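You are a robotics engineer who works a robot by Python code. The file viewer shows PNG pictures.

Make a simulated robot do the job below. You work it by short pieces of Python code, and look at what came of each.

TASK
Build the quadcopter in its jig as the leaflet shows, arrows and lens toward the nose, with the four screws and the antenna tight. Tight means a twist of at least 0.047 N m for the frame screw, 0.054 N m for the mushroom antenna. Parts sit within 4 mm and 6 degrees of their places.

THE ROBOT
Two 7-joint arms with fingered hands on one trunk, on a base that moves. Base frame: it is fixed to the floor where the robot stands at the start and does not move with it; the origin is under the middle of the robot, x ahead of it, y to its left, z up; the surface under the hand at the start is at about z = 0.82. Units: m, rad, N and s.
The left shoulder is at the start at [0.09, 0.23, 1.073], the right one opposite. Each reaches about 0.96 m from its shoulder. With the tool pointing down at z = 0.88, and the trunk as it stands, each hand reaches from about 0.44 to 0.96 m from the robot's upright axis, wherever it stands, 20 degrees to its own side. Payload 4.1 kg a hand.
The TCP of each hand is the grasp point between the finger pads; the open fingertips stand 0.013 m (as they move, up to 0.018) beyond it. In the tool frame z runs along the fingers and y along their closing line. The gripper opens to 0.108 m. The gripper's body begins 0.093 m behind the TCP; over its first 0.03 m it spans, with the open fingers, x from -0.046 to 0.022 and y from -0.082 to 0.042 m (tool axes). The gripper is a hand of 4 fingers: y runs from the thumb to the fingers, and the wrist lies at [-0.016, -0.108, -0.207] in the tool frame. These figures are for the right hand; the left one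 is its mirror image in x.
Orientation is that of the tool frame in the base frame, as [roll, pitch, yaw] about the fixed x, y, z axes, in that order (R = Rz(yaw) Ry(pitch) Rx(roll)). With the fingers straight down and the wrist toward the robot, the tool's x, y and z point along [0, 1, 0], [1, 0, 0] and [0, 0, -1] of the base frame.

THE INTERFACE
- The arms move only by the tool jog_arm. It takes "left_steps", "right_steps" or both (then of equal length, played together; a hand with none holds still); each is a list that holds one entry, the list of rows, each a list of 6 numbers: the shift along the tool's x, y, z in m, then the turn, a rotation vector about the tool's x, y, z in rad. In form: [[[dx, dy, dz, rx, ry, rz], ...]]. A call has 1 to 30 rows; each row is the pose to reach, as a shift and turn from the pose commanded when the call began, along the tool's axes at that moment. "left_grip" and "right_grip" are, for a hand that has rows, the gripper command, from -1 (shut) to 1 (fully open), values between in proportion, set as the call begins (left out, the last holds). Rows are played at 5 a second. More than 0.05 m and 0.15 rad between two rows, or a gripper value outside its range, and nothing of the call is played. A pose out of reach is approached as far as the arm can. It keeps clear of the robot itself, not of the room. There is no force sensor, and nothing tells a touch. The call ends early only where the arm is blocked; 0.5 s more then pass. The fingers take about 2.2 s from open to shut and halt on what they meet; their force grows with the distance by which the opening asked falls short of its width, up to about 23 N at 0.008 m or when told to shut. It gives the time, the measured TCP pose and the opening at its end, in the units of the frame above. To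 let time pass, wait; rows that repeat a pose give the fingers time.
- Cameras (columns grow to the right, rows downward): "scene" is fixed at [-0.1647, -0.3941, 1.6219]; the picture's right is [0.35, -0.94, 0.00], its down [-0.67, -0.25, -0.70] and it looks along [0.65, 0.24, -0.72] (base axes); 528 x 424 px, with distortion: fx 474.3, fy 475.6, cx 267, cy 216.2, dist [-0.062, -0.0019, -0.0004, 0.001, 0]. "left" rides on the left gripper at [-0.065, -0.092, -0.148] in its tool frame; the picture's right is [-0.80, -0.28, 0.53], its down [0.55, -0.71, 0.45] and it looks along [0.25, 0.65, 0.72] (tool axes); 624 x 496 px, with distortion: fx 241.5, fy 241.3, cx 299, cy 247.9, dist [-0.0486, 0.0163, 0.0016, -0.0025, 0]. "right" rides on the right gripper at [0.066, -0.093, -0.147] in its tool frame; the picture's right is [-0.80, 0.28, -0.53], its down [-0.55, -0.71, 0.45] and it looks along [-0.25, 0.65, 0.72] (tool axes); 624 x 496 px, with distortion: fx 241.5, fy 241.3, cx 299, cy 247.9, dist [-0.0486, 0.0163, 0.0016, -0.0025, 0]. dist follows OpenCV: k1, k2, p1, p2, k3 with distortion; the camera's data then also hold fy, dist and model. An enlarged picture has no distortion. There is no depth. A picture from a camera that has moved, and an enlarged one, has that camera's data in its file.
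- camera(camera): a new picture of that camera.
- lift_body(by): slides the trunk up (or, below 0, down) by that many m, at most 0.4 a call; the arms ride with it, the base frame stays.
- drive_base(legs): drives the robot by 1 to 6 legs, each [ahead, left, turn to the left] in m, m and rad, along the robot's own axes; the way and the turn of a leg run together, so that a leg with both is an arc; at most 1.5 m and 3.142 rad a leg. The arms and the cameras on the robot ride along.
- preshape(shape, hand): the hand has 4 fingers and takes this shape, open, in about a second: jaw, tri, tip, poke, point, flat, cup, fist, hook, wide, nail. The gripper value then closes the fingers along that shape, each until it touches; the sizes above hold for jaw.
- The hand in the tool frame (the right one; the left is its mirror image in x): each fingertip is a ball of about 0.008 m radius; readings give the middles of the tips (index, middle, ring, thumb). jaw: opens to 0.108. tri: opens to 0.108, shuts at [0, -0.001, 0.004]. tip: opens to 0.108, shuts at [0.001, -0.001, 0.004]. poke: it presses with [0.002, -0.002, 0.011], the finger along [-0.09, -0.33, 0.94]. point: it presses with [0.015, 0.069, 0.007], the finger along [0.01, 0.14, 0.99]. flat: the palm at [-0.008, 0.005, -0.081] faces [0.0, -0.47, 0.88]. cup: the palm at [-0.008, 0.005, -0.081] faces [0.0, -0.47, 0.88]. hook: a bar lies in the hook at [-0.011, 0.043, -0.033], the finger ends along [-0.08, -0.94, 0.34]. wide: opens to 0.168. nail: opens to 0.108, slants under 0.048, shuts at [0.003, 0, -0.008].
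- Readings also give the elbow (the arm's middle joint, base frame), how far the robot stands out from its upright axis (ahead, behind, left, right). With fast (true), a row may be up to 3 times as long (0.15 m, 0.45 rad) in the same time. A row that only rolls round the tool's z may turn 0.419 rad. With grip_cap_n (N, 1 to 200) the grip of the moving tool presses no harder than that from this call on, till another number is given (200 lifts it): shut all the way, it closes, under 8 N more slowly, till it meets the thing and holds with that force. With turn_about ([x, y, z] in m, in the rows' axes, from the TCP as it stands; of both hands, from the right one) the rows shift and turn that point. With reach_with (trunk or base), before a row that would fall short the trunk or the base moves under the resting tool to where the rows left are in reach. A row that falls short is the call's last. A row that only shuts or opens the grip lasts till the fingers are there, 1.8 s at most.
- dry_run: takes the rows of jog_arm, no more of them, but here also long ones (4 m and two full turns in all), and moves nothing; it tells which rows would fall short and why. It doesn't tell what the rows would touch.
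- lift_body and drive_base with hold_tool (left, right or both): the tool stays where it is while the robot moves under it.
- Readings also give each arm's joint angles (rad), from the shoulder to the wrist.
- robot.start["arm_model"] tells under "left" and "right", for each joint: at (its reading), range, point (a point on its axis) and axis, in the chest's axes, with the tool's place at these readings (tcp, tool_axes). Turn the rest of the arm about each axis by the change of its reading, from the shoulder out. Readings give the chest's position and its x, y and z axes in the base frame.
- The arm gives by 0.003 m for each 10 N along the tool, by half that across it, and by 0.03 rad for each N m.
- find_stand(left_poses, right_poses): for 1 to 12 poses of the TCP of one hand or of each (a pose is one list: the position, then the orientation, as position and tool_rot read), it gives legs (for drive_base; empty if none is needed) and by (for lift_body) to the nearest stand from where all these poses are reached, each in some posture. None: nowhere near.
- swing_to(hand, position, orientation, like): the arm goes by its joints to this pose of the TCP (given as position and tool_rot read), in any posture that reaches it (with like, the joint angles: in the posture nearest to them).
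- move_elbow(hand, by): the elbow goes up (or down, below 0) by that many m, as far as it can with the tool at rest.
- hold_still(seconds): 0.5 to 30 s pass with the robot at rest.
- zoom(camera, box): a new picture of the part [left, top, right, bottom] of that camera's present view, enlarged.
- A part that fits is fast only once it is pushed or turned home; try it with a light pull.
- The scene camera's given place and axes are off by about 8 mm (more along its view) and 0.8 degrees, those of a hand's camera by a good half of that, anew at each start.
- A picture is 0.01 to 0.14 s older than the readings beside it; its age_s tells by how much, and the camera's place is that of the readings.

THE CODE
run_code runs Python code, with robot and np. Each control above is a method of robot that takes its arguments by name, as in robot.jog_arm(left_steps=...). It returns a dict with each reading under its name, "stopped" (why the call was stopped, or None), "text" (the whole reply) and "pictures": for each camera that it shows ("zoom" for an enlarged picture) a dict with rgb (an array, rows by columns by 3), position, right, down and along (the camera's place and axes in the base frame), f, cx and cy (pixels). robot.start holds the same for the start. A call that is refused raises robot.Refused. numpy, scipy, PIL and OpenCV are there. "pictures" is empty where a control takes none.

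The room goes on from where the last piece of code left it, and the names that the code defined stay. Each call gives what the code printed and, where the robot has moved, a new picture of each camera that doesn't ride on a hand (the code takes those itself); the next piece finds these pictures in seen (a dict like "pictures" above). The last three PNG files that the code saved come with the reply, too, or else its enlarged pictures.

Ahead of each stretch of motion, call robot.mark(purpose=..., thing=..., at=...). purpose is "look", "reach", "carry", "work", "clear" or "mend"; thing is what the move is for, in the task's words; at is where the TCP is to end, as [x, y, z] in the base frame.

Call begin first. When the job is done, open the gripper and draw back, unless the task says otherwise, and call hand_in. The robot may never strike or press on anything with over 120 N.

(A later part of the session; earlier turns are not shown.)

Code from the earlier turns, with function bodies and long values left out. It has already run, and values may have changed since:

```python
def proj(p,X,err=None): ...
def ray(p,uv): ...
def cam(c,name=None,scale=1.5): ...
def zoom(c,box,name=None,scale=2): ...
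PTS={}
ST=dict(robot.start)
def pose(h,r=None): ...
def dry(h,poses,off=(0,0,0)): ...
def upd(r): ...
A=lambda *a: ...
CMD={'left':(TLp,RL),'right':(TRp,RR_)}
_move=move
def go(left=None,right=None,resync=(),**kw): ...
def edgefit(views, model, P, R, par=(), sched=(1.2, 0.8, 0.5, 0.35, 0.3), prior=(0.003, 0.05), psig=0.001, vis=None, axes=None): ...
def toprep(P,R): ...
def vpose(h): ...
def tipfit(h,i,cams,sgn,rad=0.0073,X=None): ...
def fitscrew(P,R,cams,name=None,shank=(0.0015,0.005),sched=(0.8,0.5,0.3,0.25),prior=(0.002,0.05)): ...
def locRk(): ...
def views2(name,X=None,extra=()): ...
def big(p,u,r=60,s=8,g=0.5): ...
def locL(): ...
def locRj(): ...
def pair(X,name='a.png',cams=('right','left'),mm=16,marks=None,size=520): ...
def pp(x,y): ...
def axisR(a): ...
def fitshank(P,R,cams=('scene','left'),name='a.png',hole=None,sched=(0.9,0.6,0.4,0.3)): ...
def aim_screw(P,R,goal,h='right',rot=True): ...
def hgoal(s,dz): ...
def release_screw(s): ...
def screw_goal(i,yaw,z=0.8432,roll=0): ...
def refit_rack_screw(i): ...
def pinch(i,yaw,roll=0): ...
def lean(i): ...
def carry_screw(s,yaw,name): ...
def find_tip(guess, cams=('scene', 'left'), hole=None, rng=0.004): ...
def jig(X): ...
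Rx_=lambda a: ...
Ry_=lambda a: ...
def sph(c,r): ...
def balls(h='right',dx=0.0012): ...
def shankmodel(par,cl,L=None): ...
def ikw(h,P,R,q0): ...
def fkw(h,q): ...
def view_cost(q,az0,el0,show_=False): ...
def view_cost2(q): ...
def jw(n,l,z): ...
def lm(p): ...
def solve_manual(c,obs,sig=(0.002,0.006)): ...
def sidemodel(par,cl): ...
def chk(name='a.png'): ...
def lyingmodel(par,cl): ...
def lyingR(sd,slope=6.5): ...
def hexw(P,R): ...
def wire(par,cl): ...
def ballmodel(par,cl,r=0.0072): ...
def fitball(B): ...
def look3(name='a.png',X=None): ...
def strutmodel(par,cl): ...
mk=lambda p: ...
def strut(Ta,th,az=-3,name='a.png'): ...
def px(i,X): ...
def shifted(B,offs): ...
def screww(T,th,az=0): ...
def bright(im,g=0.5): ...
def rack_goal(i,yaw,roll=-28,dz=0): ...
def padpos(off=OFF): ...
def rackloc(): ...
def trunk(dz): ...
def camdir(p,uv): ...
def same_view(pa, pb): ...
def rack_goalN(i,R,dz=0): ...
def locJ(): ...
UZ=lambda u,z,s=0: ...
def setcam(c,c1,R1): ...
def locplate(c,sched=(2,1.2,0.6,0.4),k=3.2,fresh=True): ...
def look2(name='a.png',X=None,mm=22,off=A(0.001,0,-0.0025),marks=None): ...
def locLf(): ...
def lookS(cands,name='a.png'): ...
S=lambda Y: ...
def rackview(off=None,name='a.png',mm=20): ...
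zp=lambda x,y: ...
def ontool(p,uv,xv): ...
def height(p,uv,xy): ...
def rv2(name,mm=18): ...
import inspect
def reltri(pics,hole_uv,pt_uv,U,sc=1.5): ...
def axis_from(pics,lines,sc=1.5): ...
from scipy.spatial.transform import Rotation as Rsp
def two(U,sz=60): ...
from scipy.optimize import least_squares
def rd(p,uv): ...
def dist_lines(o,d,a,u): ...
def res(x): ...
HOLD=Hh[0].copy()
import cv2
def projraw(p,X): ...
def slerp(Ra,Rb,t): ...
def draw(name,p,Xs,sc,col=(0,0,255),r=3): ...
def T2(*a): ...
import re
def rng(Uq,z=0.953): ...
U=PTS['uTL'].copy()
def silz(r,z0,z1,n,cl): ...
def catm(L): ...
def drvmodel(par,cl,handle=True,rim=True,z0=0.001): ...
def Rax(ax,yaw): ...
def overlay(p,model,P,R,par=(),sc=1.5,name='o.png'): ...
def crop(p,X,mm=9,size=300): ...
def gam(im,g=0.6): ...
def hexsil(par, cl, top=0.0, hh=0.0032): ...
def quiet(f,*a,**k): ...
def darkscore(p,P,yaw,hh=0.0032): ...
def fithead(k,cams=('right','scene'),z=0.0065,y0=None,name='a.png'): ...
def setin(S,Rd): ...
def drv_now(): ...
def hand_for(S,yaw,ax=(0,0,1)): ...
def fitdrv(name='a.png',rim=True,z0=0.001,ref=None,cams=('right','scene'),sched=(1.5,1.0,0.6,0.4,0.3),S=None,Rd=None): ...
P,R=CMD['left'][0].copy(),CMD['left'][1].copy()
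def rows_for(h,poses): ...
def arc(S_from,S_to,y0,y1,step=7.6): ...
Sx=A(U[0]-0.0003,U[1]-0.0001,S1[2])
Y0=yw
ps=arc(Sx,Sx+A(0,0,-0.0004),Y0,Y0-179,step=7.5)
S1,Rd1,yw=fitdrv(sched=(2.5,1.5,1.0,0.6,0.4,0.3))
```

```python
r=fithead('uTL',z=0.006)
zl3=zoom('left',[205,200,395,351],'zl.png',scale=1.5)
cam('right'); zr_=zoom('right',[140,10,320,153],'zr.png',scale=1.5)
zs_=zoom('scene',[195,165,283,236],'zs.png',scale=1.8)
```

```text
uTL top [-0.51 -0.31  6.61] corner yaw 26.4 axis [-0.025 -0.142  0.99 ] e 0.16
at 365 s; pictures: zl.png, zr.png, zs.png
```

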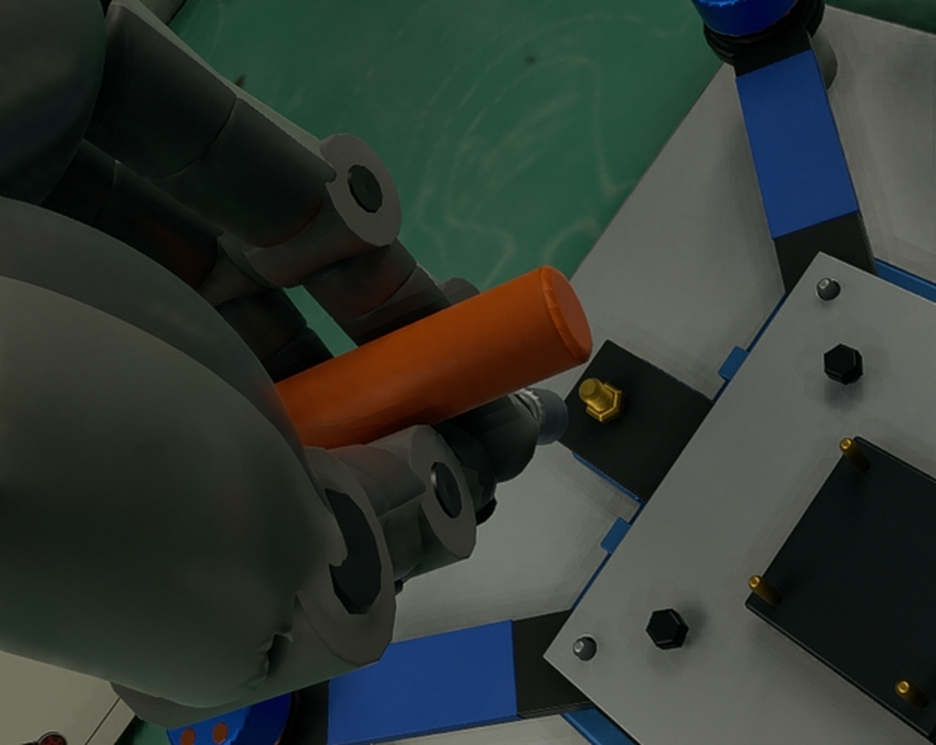

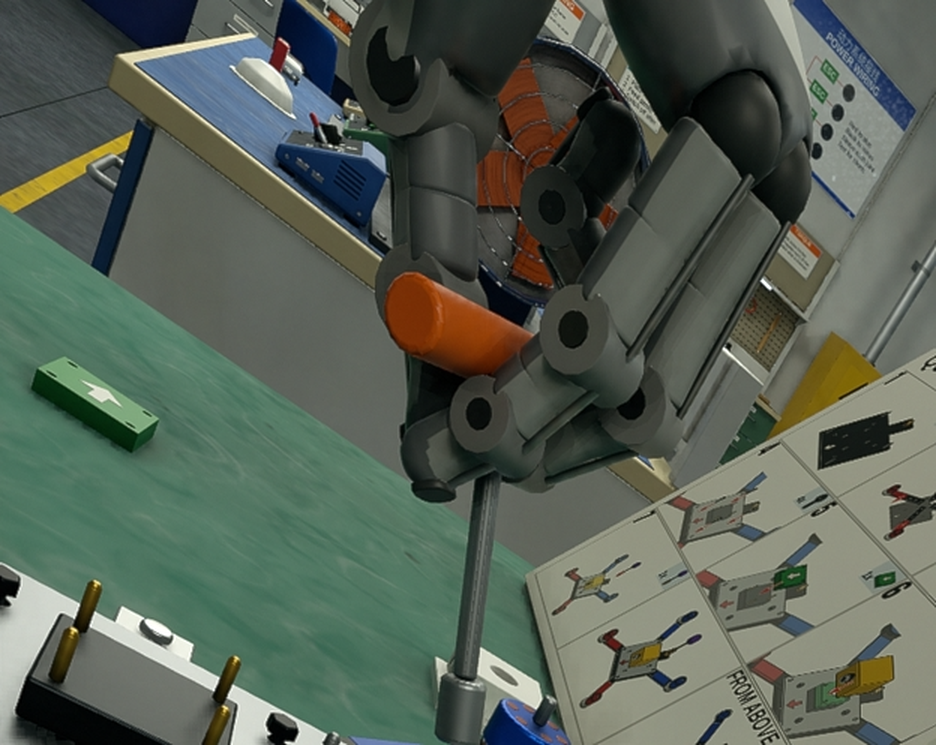

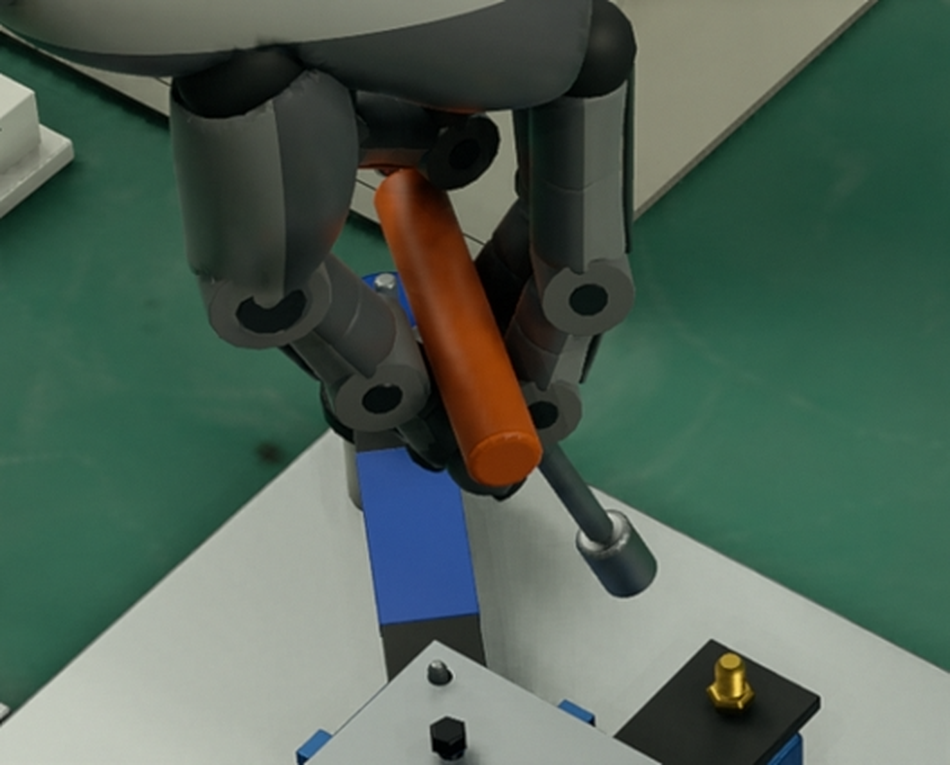

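```python
Sg=T2((zr_,(458,733),1.5),(zs_,(626,574),1.8))[0]; Eg=T2((zr_,(410,314),1.5),(zs_,(505,458),1.8))[0]; Mg=T2((zr_,(487,480),1.5),(zs_,(548,460),1.8))
Tg_=T2((zr_,(463,680),1.5),(zs_,(603,533),1.8))[0]
print(Sg,Eg,Mg,Tg_)
ax=(Tg_-Sg)/np.linalg.norm(Tg_-Sg); print(ax)
best=None
for hy in (40,50,60):
    Hg=Eg+0.0355*A(np.cos(np.radians(hy)),np.sin(np.radians(hy)),0); print(hy,np.linalg.norm(Hg-Sg),(Hg-Sg)/np.linalg.norm(Hg-Sg))
Hg=Eg+0.0355*A(np.cos(np.radians(45)),np.sin(np.radians(45)),0)
S1,Rd1,yw=fitdrv(S=Sg,Rd=Rax(Hg-Sg,-135),sched=(3,2,1.5,1.0,0.6,0.4,0.3))
```

```text
[ 0.4739 -0.1137  0.8988] [ 0.4246 -0.1116  0.9751] (array([ 0.4507, -0.1102,  0.9539]), array([2.85, 2.85])) [ 0.4707 -0.1102  0.9113]
[-0.2386  0.2591  0.9359]
40 0.08329021773330594 [-0.2646  0.2997  0.9166]
50 0.08594685497782856 [-0.3073  0.3414  0.8883]
60 0.08888862825037959 [-0.3542  0.37    0.8589]
fit: [('right', 68, 0.24), ('scene', 66, 0.14)] | mouth-hole [ 29.74 -27.63  31.92] tilt [-15.8  17.5] handle yaw -135.8 | in hand: H [ -1.4   3.5 -22.9] ax [  0.3 -23.1] twist -1.7
at 365 s; pictures: a.png
```

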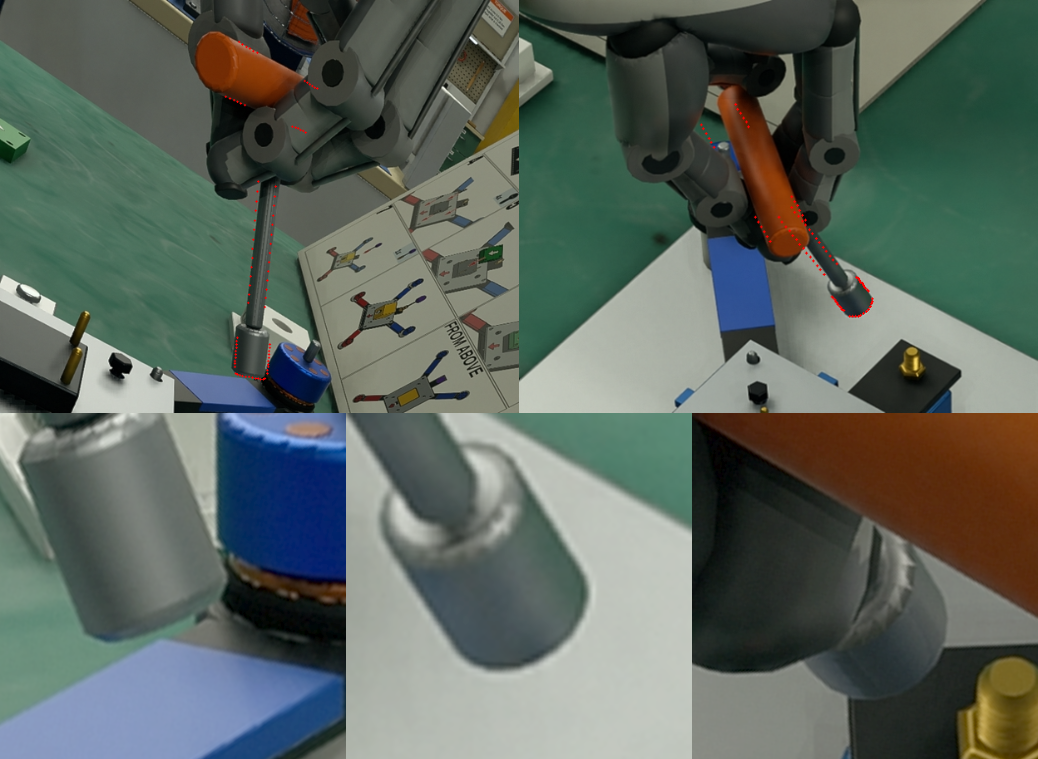

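```python
def seed(pts,lines,S,Rd):
    def res(x):
        P=S+x[:3]/1000; R=Rsp.from_rotvec(x[3:]/100).as_matrix()@Rd; out=[]
        for p,sc,uv,m in pts:
            o,d=ray(p,np.array(uv)/sc); v=P+R@np.array(m)-o; out+=list((v-d*(v@d))*1000)
        for p,sc,uv,m,u in lines:
            o,d=ray(p,np.array(uv)/sc); out.append(dist_lines(o,d,P+R@np.array(m),R@np.array(u,float))*1000)
        return out
    r=least_squares(res,np.zeros(6)); print(np.round(r.fun,1))
    return S+r.x[:3]/1000,Rsp.from_rotvec(r.x[3:]/100).as_matrix()@Rd
Sx_,Rx2=seed([(zr_,1.5,(410,314),(0.0355,0,0.0861)),(zs_,1.8,(505,458),(0.0355,0,0.0861)),(zs_,1.8,(403,188),(-0.0355,0,0.0861)),(zr_,1.5,(463,682),(0,0,0.014)),(zs_,1.8,(603,533),(0,0,0.014))],
 [(zr_,1.5,(487,480),(0,0,0),(0,0,1)),(zs_,1.8,(548,460),(0,0,0),(0,0,1))],S1,Rd1)
S1,Rd1,yw=fitdrv(S=Sx_,Rd=Rx2,sched=(1.0,0.6,0.4,0.3))
```

```text
[ 0.3 -0.   0.6 -0.5  0.1 -0.4 -0.2 -0.2 -0.3  0.4 -0.2  0.  -0.3  0.4 -0.1 -0.2 -0.1]
fit: [('right', 76, 0.1), ('scene', 72, 0.09)] | mouth-hole [ 28.03 -28.84  32.35] tilt [-15.   15.5] handle yaw -142.9 | in hand: H [ -4.8   6.  -24.5] ax [ -0.6 -21.2] twist -8.9
at 365 s; pictures: a.png
```

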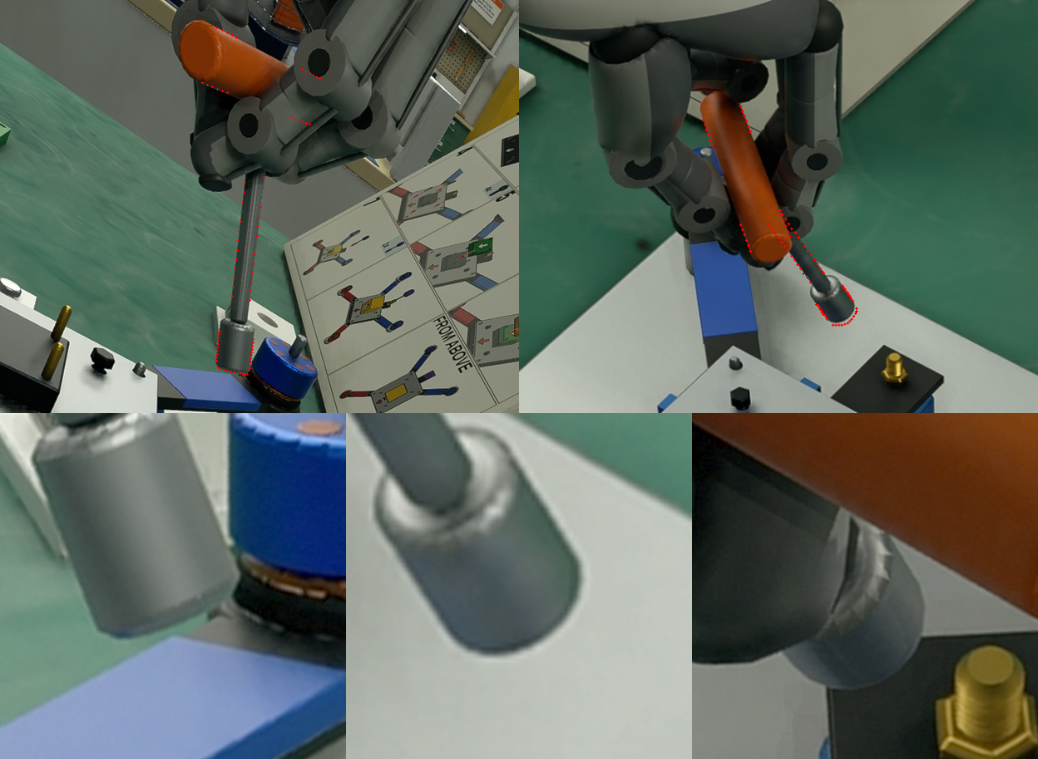

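```python
setin(S1,Rd1)
def rng2(k):
    Uq=PTS[k]+A(0,0,0.004); res=[]
    for seq in (range(-140,161,15),range(-140,-301,-10)):
        seq=list(seq)
        t=dry('left',[hand_for(Uq,y) for y in seq])
        m=re.search(r'row (\d+)',t)
        res.append((seq[int(m.group(1))-2] if m else seq[-1], t[:110] if m else 'all'))
    return res
for k in ('uTL','uTR','uNR','uNL'): print(k,rng2(k))
```

```text
uTL [(25, 'row 13, 14, 15, 16, 17, 18, 19, 20, 21 (row 13: joint 3, 5 at its end (1 is at the shoulder); short by 0.003 m'), (-160, 'row 4, 5, 6, 7, 8, 9, 10, 11, 12, 13, 14, 15, 16, 17 (row 4: joint 7 at its end (1 is at the shoulder); short ')]
uTR [(25, 'row 13, 14, 15, 16, 17, 18, 19, 20, 21 (row 13: joint 3, 5 at its end (1 is at the shoulder); short by 0.002 m'), (-170, 'row 5, 6, 7, 8, 9, 10, 11, 12, 13, 14, 15, 16, 17 (row 5: joint 7 at its end (1 is at the shoulder); short by ')]
uNR [(25, 'row 13, 14, 15, 16, 17, 18 (row 13: joint 3, 5 at its end (1 is at the shoulder); short by 0.003 m and 0.611 r'), (-180, 'row 6, 7, 8, 9, 10, 11, 12, 13, 14, 15, 16, 17 (row 6: joint 7 at its end (1 is at the shoulder); short by 0.0')]
uNL [(25, 'row 13, 14, 15, 16, 17, 18, 19, 20, 21 (row 13: joint 3, 5 at its end (1 is at the shoulder); short by 0.002 m'), (-170, 'row 5, 6, 7, 8, 9, 10, 11, 12, 13, 14, 15, 16, 17 (row 5: joint 7 at its end (1 is at the shoulder); short by ')]
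at 365 s; pictures: scene
```

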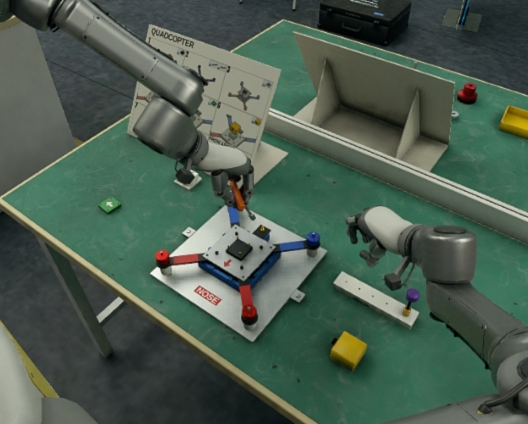

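```python
def rows_unw(h,poses,base=None):
    P0,R0=CMD[h] if base is None else base; out=[]; prev=np.zeros(3)
    for P,R in poses:
        rv=Rsp.from_matrix(R0.T@R).as_rotvec(); n=np.linalg.norm(rv)
        if n>1e-6:
            alt=rv*(1-2*np.pi/n)
            if np.linalg.norm(alt-prev)<np.linalg.norm(rv-prev): rv=alt
        prev=rv; out.append([float(v) for v in np.r_[R0.T@(P-P0),rv]])
    return out
def dry2(h,poses):
    t=robot.dry_run(**{h+'_steps':[rows_unw(h,poses)]})['text']; return t.split('\n')[0]
Uq=PTS['uTL']+A(0,0,0.004)
print(dry2('left',[hand_for(Uq,y) for y in range(-140,191,15)]))
chest=np.array(ST['chest position']); print(chest)
q=np.array(ST['left_joint angles'])
for y in range(-140,191,30):
    P,R=hand_for(Uq,y); r=ikw('left',P,R,q); q=np.array(r[0] if isinstance(r,tuple) else r); print(y,q.round(2),r[1:] if isinstance(r,tuple) else '')
```

```text
every row is in reach
[-0.145   0.0082  1.1889]
-140 [ 1.74  0.92 -1.87  1.66 -1.45  0.88 -2.45] (np.float64(4.454043610841249e-05), array([0.3846, 0.2504, 1.3131]))
-110 [ 1.74  0.89 -1.84  1.69 -1.57  1.03 -1.81] (np.float64(1.933472557463122e-05), array([0.3858, 0.2386, 1.3145]))
-80 [ 1.75  0.84 -1.82  1.68 -1.58  1.18 -1.26] (np.float64(1.5102931192030433e-05), array([0.3881, 0.2191, 1.3119]))
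-50 [ 1.74  0.78 -1.81  1.62 -1.5   1.31 -0.78] (np.float64(1.164999309772212e-05), array([0.3901, 0.1978, 1.3067]))
-20 [ 1.73  0.73 -1.82  1.53 -1.38  1.39 -0.34] (np.float64(9.829749572899793e-06), array([0.3916, 0.1811, 1.2989]))
10 [ 1.71  0.71 -1.82  1.45 -1.25  1.42  0.08] (np.float64(8.798049336042987e-06), array([0.3933, 0.1731, 1.2889]))
40 [ 1.68  0.7  -1.81  1.38 -1.13  1.4   0.51] (np.float64(7.894748486909387e-06), array([0.3956, 0.1756, 1.278 ]))
70 [ 1.65  0.73 -1.79  1.35 -1.05  1.34  0.95] (np.float64(7.70245110215705e-06), array([0.3977, 0.1886, 1.2684]))
100 [ 1.62  0.78 -1.76  1.37 -1.01  1.23  1.41] (np.float64(9.904984219615503e-06), array([0.3985, 0.2094, 1.2629]))
130 [ 1.61  0.84 -1.76  1.43 -1.04  1.09  1.92] (np.float64(1.5407557195951088e-05), array([0.3968, 0.2325, 1.2653]))
160 [ 1.64  0.89 -1.81  1.51 -1.1   0.94  2.48] (np.float64(2.7903856897540335e-05), array([0.3923, 0.2488, 1.2812]))
190 [ 1.92  0.84 -2.25  1.62 -0.93  0.61  2.96] (np.float64(8.403427162986751e-05), array([0.3717, 0.2148, 1.361 ]))
at 365 s; pictures: scene
```

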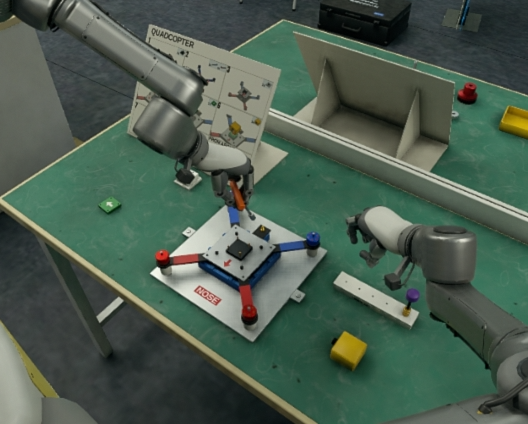

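```python
def play(h,poses,quietly=False,**kw):
    rows=rows_unw(h,poses)
    r=robot.jog_arm(**{h+'_steps':[rows]},**kw); upd(r)
    CMD[h]=(poses[-1][0].copy(),poses[-1][1].copy())
    P,R=pose(h)
    if r['stopped'] or 'short' in r['text'] or 'out of reach' in r['text']: print('!!',r['stopped'],r['text'][:400])
    if not quietly: print(' t %.1f'%r['t'],'err',np.round((P-CMD[h][0])*1000,1),np.round(np.degrees(Rsp.from_matrix(CMD[h][1].T@R).as_rotvec()),1),'w',r[h+'_width'],'q',np.round(r[h+'_joint angles'],2),r[h+'_fingertips'])
    return r
def ease(n,ramp=2):
    w=np.ones(n)
    for i in range(ramp): w[i]=w[-1-i]=(i+1)/(ramp+1)
    return np.cumsum(w)/w.sum()
S_,Rd_=drv_now()
HT=PTS['uTL']+A(-0.0003,-0.0001,0.0064)
s=ease(22); ps=[]
for t in s:
    u=min(1,t*2.0); u=u*u*(3-2*u)
    ax=Rd_[:,2]*(1-u)+A(0,0,1)*u
    Sp=S_*(1-u)+(HT+A(0,0,0.016))*u+A(0,0,-0.012)*max(0,(t-0.5)*2)
    y=yw+(176.4-yw)*t
    ps.append(hand_for(Sp,y,ax))
rr=np.array(rows_unw('left',ps))
print(np.round([np.linalg.norm(ps[i+1][0]-ps[i][0]) for i in range(len(ps)-1)],3), np.round([Rsp.from_matrix(ps[i][1].T@ps[i+1][1]).magnitude() for i in range(len(ps)-1)],2))
print(dry2('left',ps))
robot.mark(purpose='work',thing='tail-left screw',at=[float(v) for v in ps[-1][0]])
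play('left',ps,fast=True)
S0,Rd,yw=fitdrv(sched=(3,2,1.5,1.0,0.6,0.4,0.3))
```

```text
[0.003 0.004 0.004 0.003 0.003 0.002 0.003 0.003 0.004 0.004 0.005 0.005 0.005 0.005 0.005 0.005 0.005 0.005 0.005 0.003 0.002] [0.17 0.27 0.28 0.29 0.29 0.29 0.28 0.28 0.28 0.28 0.28 0.28 0.28 0.28 0.28 0.28 0.28 0.28 0.28 0.19 0.09]
every row is in reach
 t 370.0 err [1.6 1.  1.3] [ 0.1 -0.2 -0.2] w 0.0001 q [ 1.96  0.83 -2.31  1.62 -0.75  0.6   2.58] [[-0.005, 0.0105, 0.0063], [0.0114, -0.0081, -0.0025], [0.0271, -0.0041, -0.0705], [-0.0027, 0.0027, -0.0001]]
fit: [('right', 26, 0.2), ('scene', 50, 0.21)] | mouth-hole [2.11 0.14 7.17] tilt [-1.2  1.8] handle yaw 172.8 | in hand: H [ -3.5   6.5 -22.4] ax [ -2.2 -23.1] twist -11.5
at 370 s; pictures: scene, a.png
```

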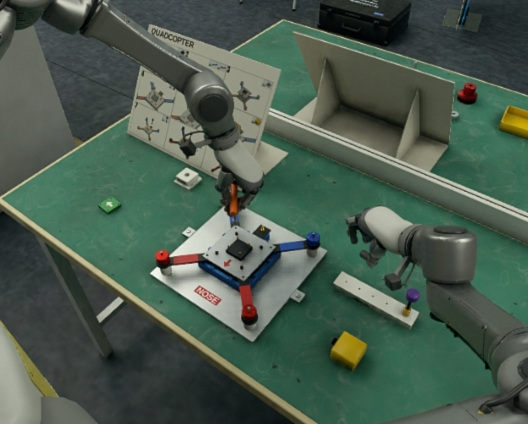

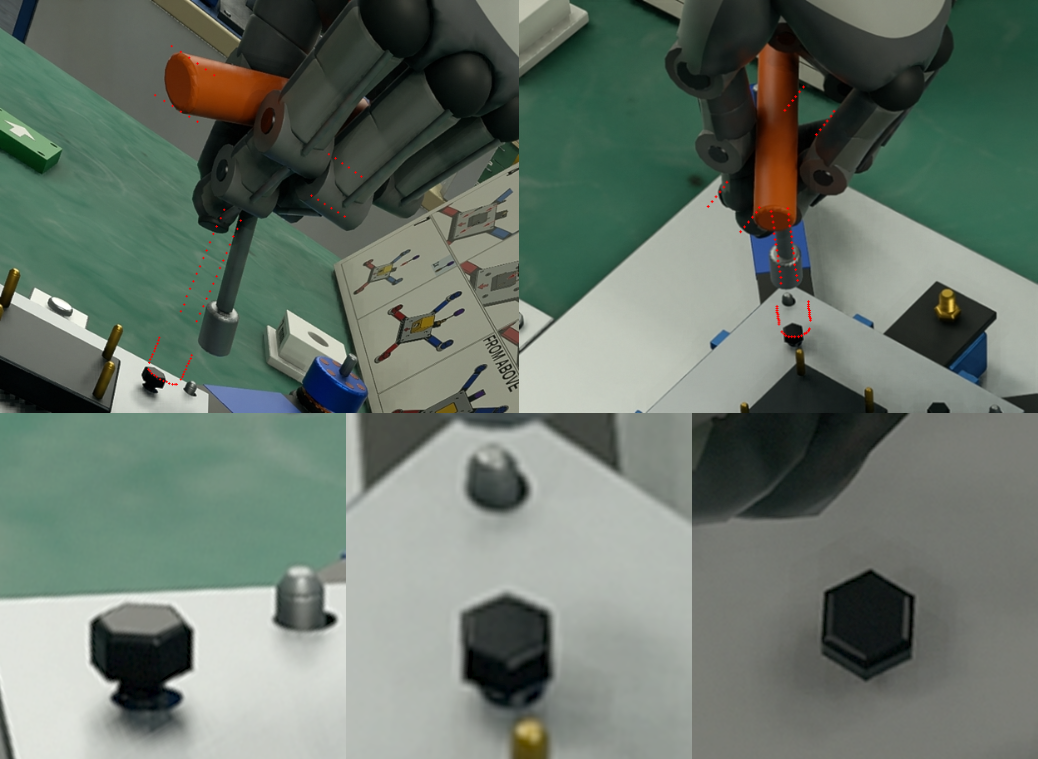

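```python
zl3=zoom('left',[205,200,395,351],'zl.png',scale=1.5)
cam('right'); zr_=zoom('right',[140,10,320,153],'zr.png',scale=1.5)
zs_=zoom('scene',[195,165,283,236],'zs.png',scale=1.8)
```

```text
at 370 s; pictures: zl.png, zr.png, zs.png
```

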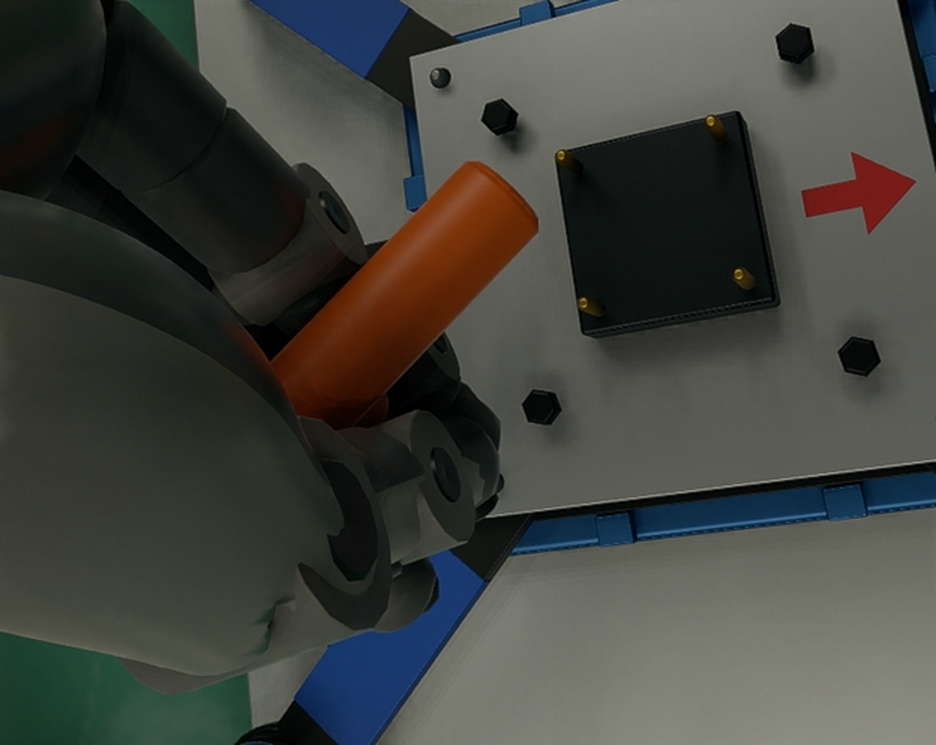

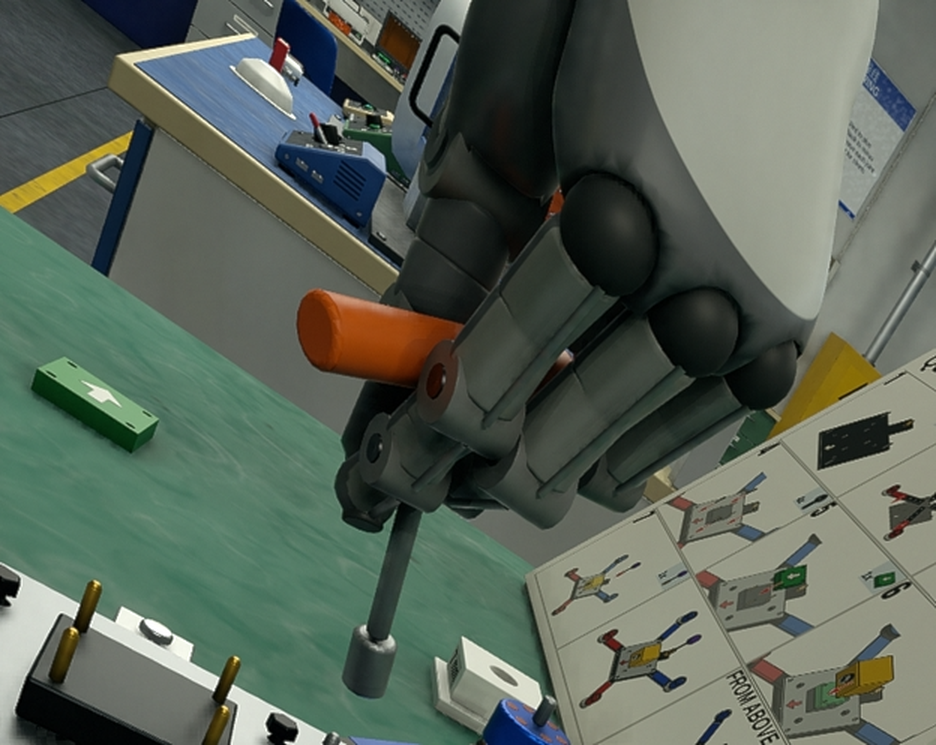

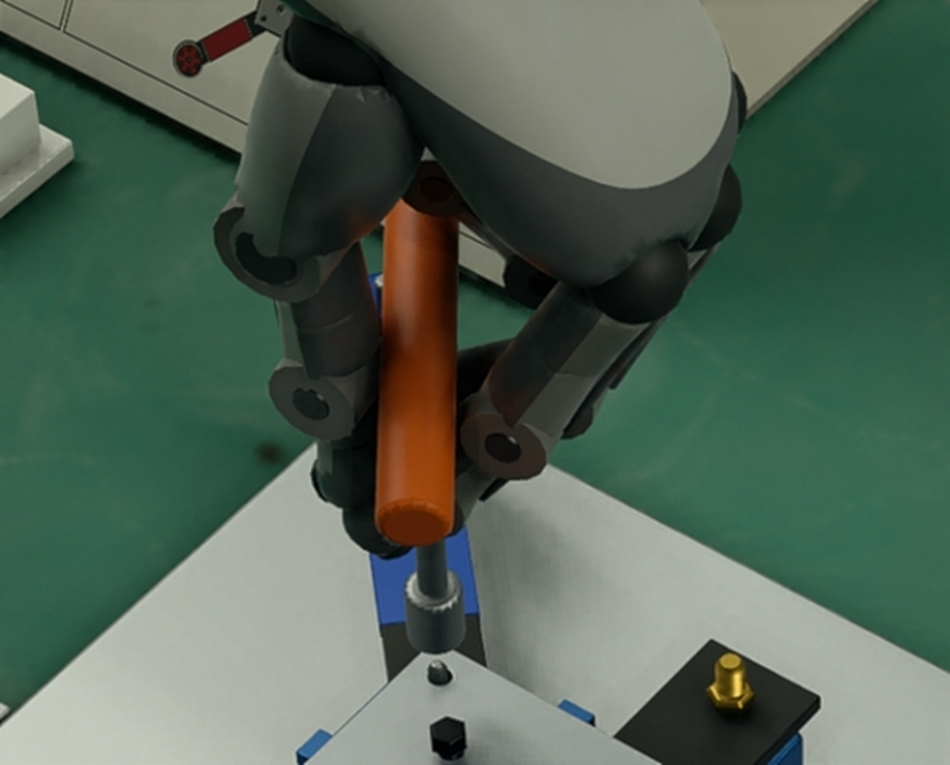

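```python
Tg_=T2((zr_,(377,637),1.5),(zs_,(434,592),1.8))[0]; Eg=T2((zr_,(316,330),1.5),(zs_,(413,522),1.8))[0]
print(Tg_,Eg)
Sx_,Rx2=seed([(zr_,1.5,(316,330),(0.0355,0,0.0861)),(zs_,1.8,(413,522),(0.0355,0,0.0861)),(zr_,1.5,(377,637),(0,0,0.014)),(zs_,1.8,(434,592),(0,0,0.014))],
 [(zr_,1.5,(407,512),(0,0,0),(0,0,1)),(zs_,1.8,(431,550),(0,0,0),(0,0,1)),(zs_,1.8,(421,230),(0,0,0.0861),(1,0,0))],Tg_-A(0,0,0.014),Rax((0,0,1),205))
S1,Rd1,yw=fitdrv(S=Sx_,Rd=Rx2,sched=(1.0,0.6,0.4,0.3))
```

```text
[ 0.458  -0.0807  0.9001] [ 0.416  -0.0962  0.9606]
[ 0.3  0.2  2.  -1.2 -0.5 -1.3 -1.2 -0.3 -2.4  1.4  0.7  1.5 -0.7  0.  -0.1]
fit: [('right', 49, 0.16), ('scene', 71, 0.12)] | mouth-hole [16.62  8.92 18.92] tilt [-11.   -5.4] handle yaw -159.4 | in hand: H [ -4.2   4.7 -32.3] ax [-12.7 -16.9] twist 18.5
at 370 s; pictures: a.png
```

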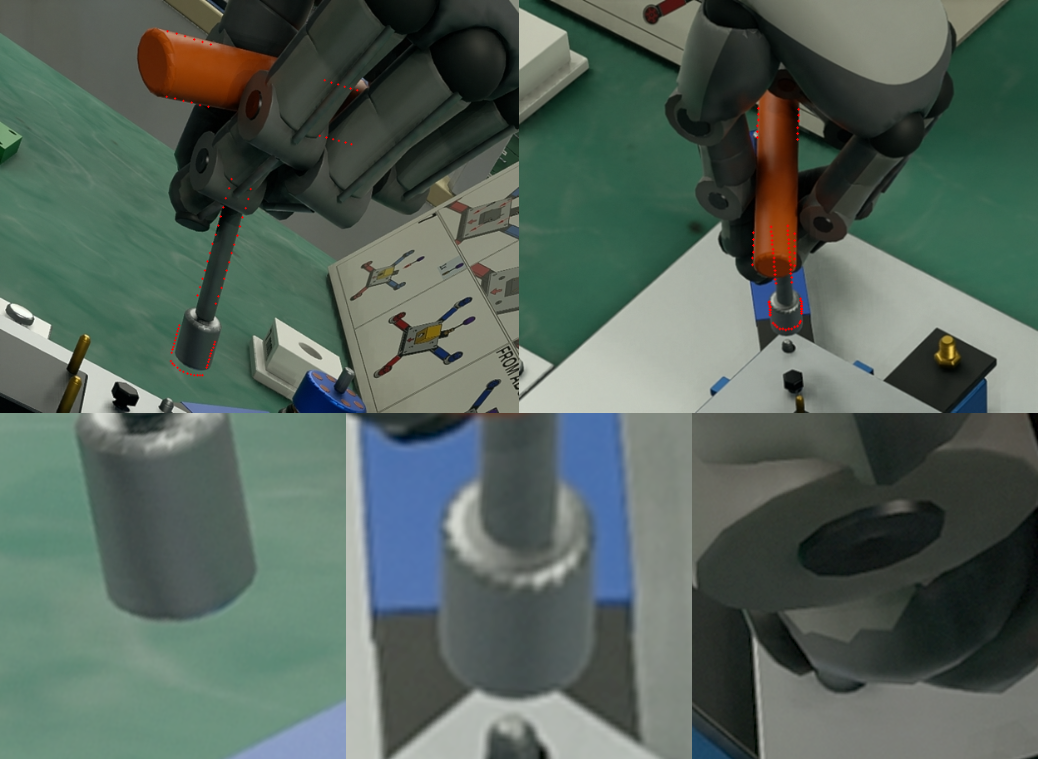

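```python
print(T2((zr_,(377,637),1.5),(zs_,(434,590),1.8)),T2((zr_,(316,330),1.5),(zs_,(413,522),1.8)))
print(T2((zr_,(281,724),1.5),(zs_,(449,730),1.8)),PTS['uTL'])
cam('right'); locplate('right')
zr_=zoom('right',[140,10,320,153],'zr.png',scale=1.5)
print(T2((zr_,(377,637),1.5),(zs_,(434,590),1.8)),T2((zr_,(316,330),1.5),(zs_,(413,522),1.8)))
zs_=zoom('scene',[195,165,283,236],'zs.png',scale=1.8)
S1,Rd1,yw=fitdrv(S=S1+A(-0.003,-0.001,0.001),Rd=Rd1,sched=(3,2,1.5,1.0,0.6,0.4,0.3))
```

```text
(array([ 0.4582, -0.0805,  0.9001]), array([1.98, 1.98])) (array([ 0.416 , -0.0962,  0.9606]), array([1.55, 1.55]))
(array([ 0.4458, -0.0861,  0.8709]), array([0.7, 0.7])) [ 0.4464 -0.0858  0.8648]
right fit: [('right', 303, 0.11)] P [ 0.40 [ 0.3 -1.6 -1.3  1.4 -1.6 -5.9]
(array([ 0.4582, -0.0805,  0.9001]), array([1.98, 1.98])) (array([ 0.416 , -0.0962,  0.9606]), array([1.55, 1.55]))
fit: [('right', 42, 0.23), ('scene', 75, 0.15)] | mouth-hole [13.72  7.45 19.05] tilt [-12.4  -6. ] handle yaw -158.8 | in hand: H [ -9.3   6.6 -32.5] ax [-14.1 -16.3] twist 19.6
at 370 s; pictures: zr.png, zs.png, a.png
```

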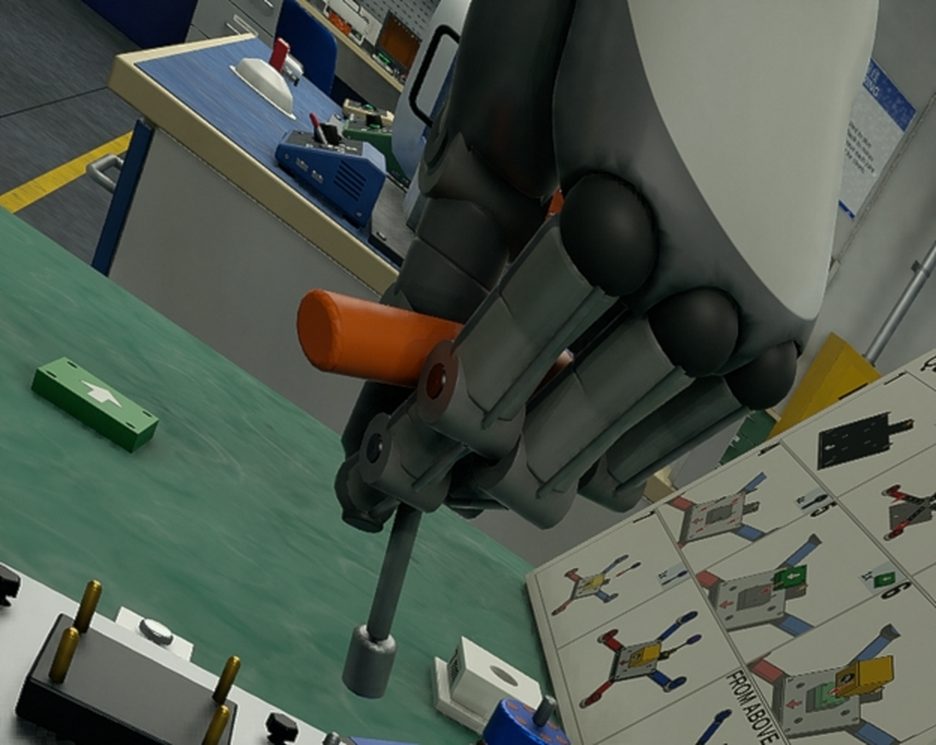

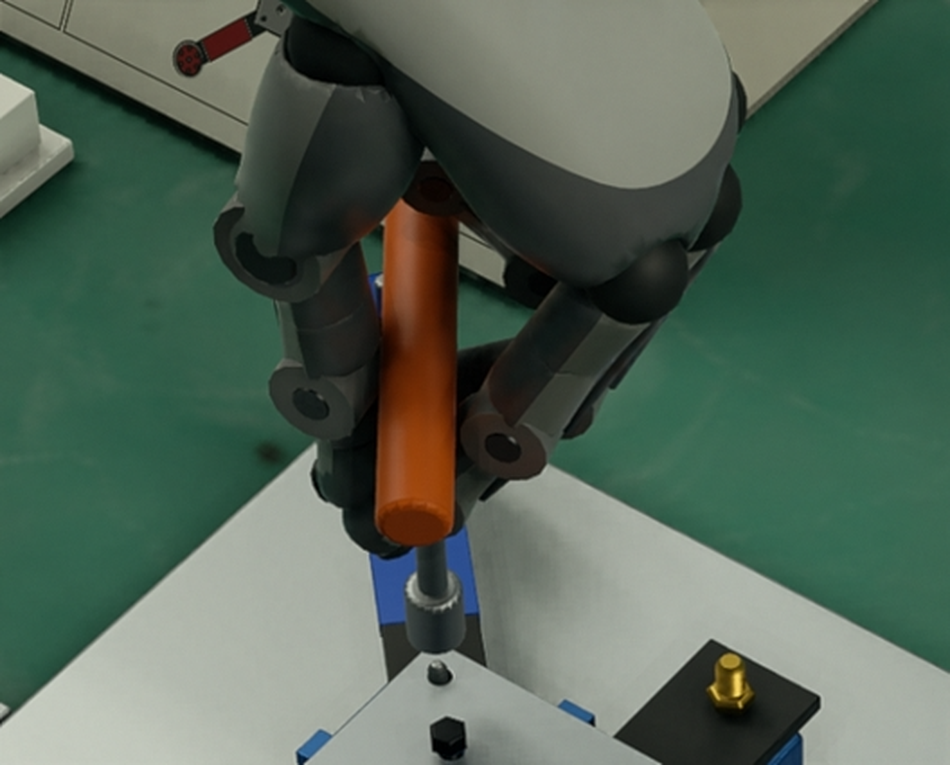

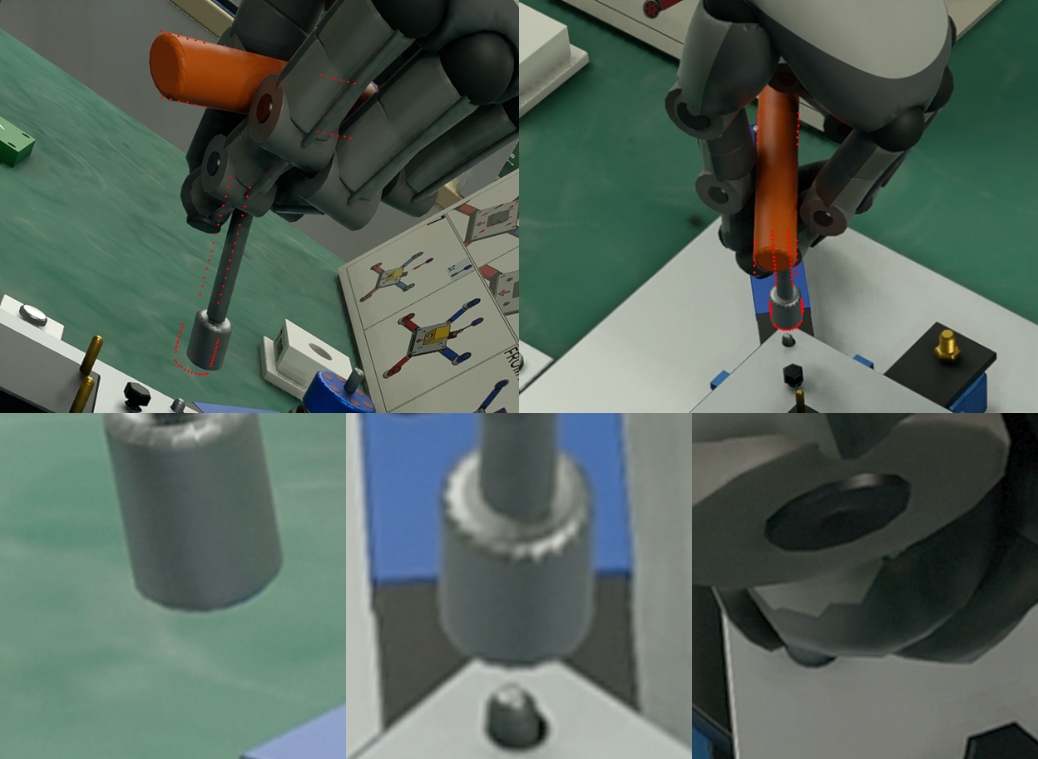

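```python
Sg=A(0.4615,-0.0785,0.886); Rg_=Rax((-0.19,-0.09,1),201)
setin(Sg,Rg_)
P0,R0=CMD['left'][0].copy(),CMD['left'][1].copy()
Send=HOLD+A(0,0,0.026)
s=ease(27,3); ps=[]
for t in s:
    Q=Rsp.from_euler('z',-297*t,degrees=True).as_matrix()
    u=np.clip((t-0.1)/0.78,0,1); u=u*u*(3-2*u)
    up=min(1,t/0.22); dn=np.clip((t-0.72)/0.28,0,1); dn=dn*dn*(3-2*dn)
    Sp=Sg+(Send-Sg)*u; Sp[2]=Sg[2]+0.035*up*(2-up)+(Send[2]-Sg[2]-0.035)*dn
    ps.append((Sp+Q@(P0-Sg),Q@R0))
print(dry2('left',ps), ps[-1][0], ps[-1][1][:,2])
robot.mark(purpose='mend',thing='7 mm nut driver',at=[float(v) for v in ps[-1][0]])
play('left',ps+[ps[-1]],fast=True)
cam('right'); quiet(locplate,'right'); zr_=zoom('right',[195,65,305,152],'zr.png',scale=1.5)
zs_=zoom('scene',[143,120,231,191],'zs.png',scale=1.8)
zl3=zoom('left',[205,200,395,351],'zl.png',scale=1.5)
```

```text
every row is in reach [0.5927 0.1076 0.9198] [-0.3527  0.1169 -0.9284]
 t 376.9 err [-0.1  1.1  2.6] [-0.1  0.  -0.4] w 0.0001 q [ 1.48  1.19 -1.72  1.33 -1.38  0.97 -2.75] [[-0.0117, 0.008, 0.0059], [0.0111, -0.0104, -0.0022], [0.0271, -0.0041, -0.0705], [-0.0041, 0.0066, 0.0001]]
at 377 s; pictures: scene, zr.png, zs.png, zl.png
```

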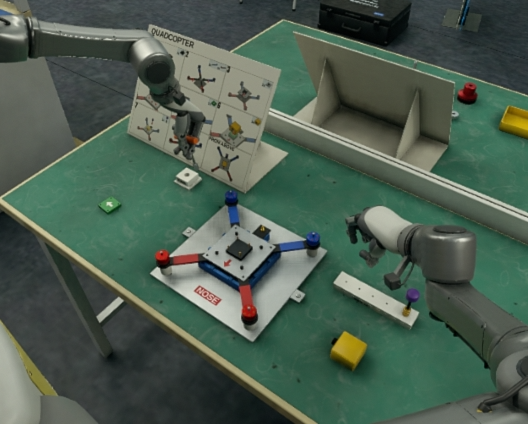

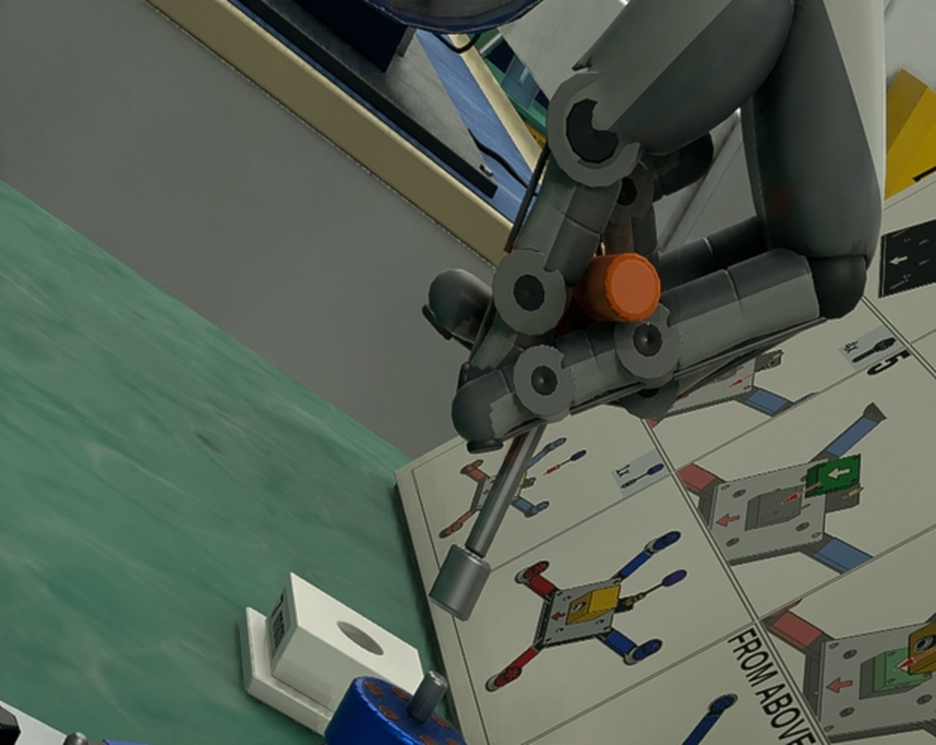

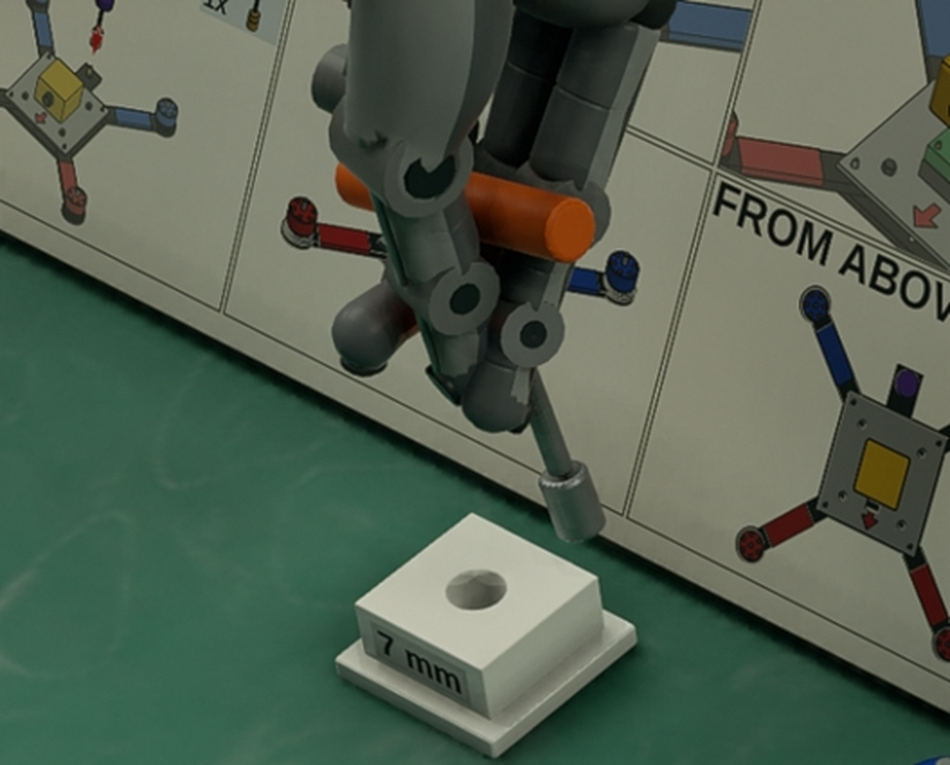

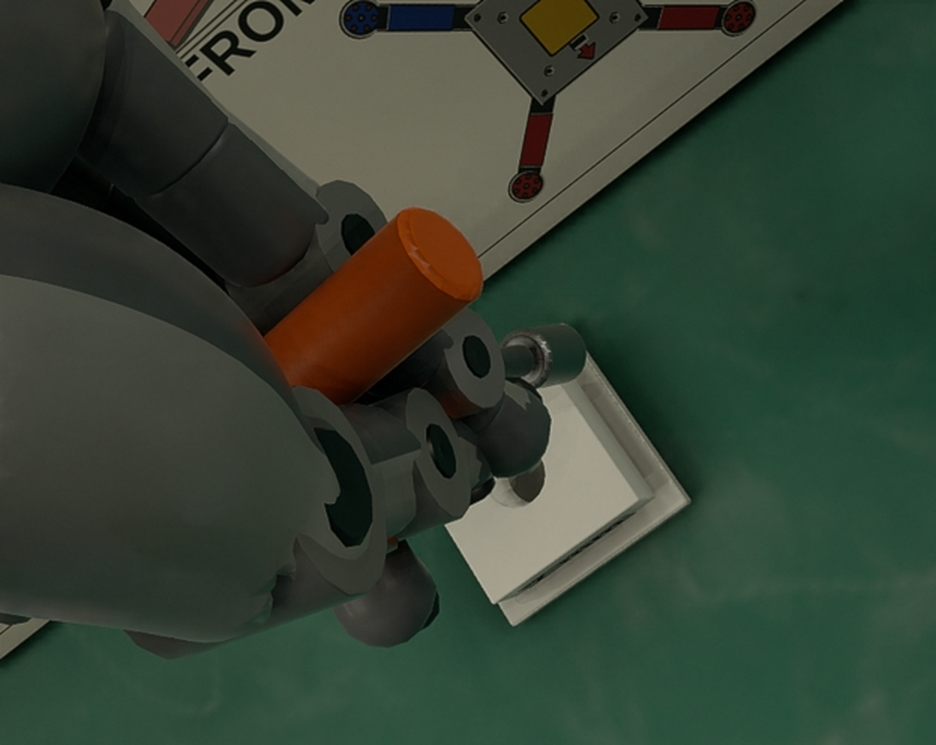

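```python
def tie(p,X,uv,sc):
    q=dict(p); d=(np.array(uv)+0.5)/sc-0.5-proj(p,X); q['cx']=p['cx']+d[0]; q['cy']=p['cy']+d[1]; print('tie',d.round(1),(proj(q,X)*sc).round(1)); return q
ar=tie(zr_,HOLD,(360,637),1.5); as_=tie(zs_,HOLD,(475,588),1.8); al=tie(zl3,HOLD,(519,481),1.5)
Tg_=T2((ar,(470,553),1.5),(as_,(563,473),1.8),(al,(522,357),1.5)); Eg=T2((ar,(633,287),1.5),(as_,(571,229),1.8),(al,(443,254),1.5)); print(Tg_,Eg)
Sx_,Rx2=seed([(ar,1.5,(633,287),(0.0355,0,0.0861)),(as_,1.8,(571,229),(0.0355,0,0.0861)),(ar,1.5,(470,553),(0,0,0.014)),(as_,1.8,(563,473),(0,0,0.014))],
 [(ar,1.5,(534,432),(0,0,0),(0,0,1)),(as_,1.8,(535,385),(0,0,0),(0,0,1)),(as_,1.8,(345,183),(0,0,0.0861),(1,0,0))],Tg_[0]-A(0,0,0.014),Rax((0,0,1),-100))
Sx_,Rx2,_=edgefit([ar,as_],lambda par,cl:drvmodel((),cl),Sx_,Rx2,sched=(1.2,0.8,0.5,0.4),prior=(0.003,0.05))
print((Sx_-HOLD)*1000,Rx2[:,2],np.degrees(np.arctan2(Rx2[1,0],Rx2[0,0])))
cv2.imwrite('a.png',np.hstack([cv2.resize(overlay(v,lambda par,cl:drvmodel((),cl),Sx_,Rx2,sc=1,name=None),(519,413)) for v in (ar,as_)]))
```

```text
tie [-3.9 -8.1] [359.8 636.8]
tie [-1.6 -1.1] [474.6 587.6]
tie [3.9 4.1] [518.8 480.8]
(array([0.6091, 0.0892, 0.8836]), array([1.3 , 0.67, 1.66])) (array([0.6009, 0.0736, 0.9611]), array([0.44, 0.43, 0.64]))
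[ 0.1 -0.   0.4  0.3 -0.3  0.1  0.9 -0.7 -0.6  0.2 -0.5 -0.2  1.5  1.   0.7]
 fit: [('right', 75, 0.11), ('scene', 74, 0.13)] P [0.6077 0.0857 0.8687] ypr [-109.4   -13.82    2.28] 
[  0.1361 -30.9712  26.9883] [0.0418 0.2384 0.9703] -109.40300832046444
at 377 s; pictures: a.png
```

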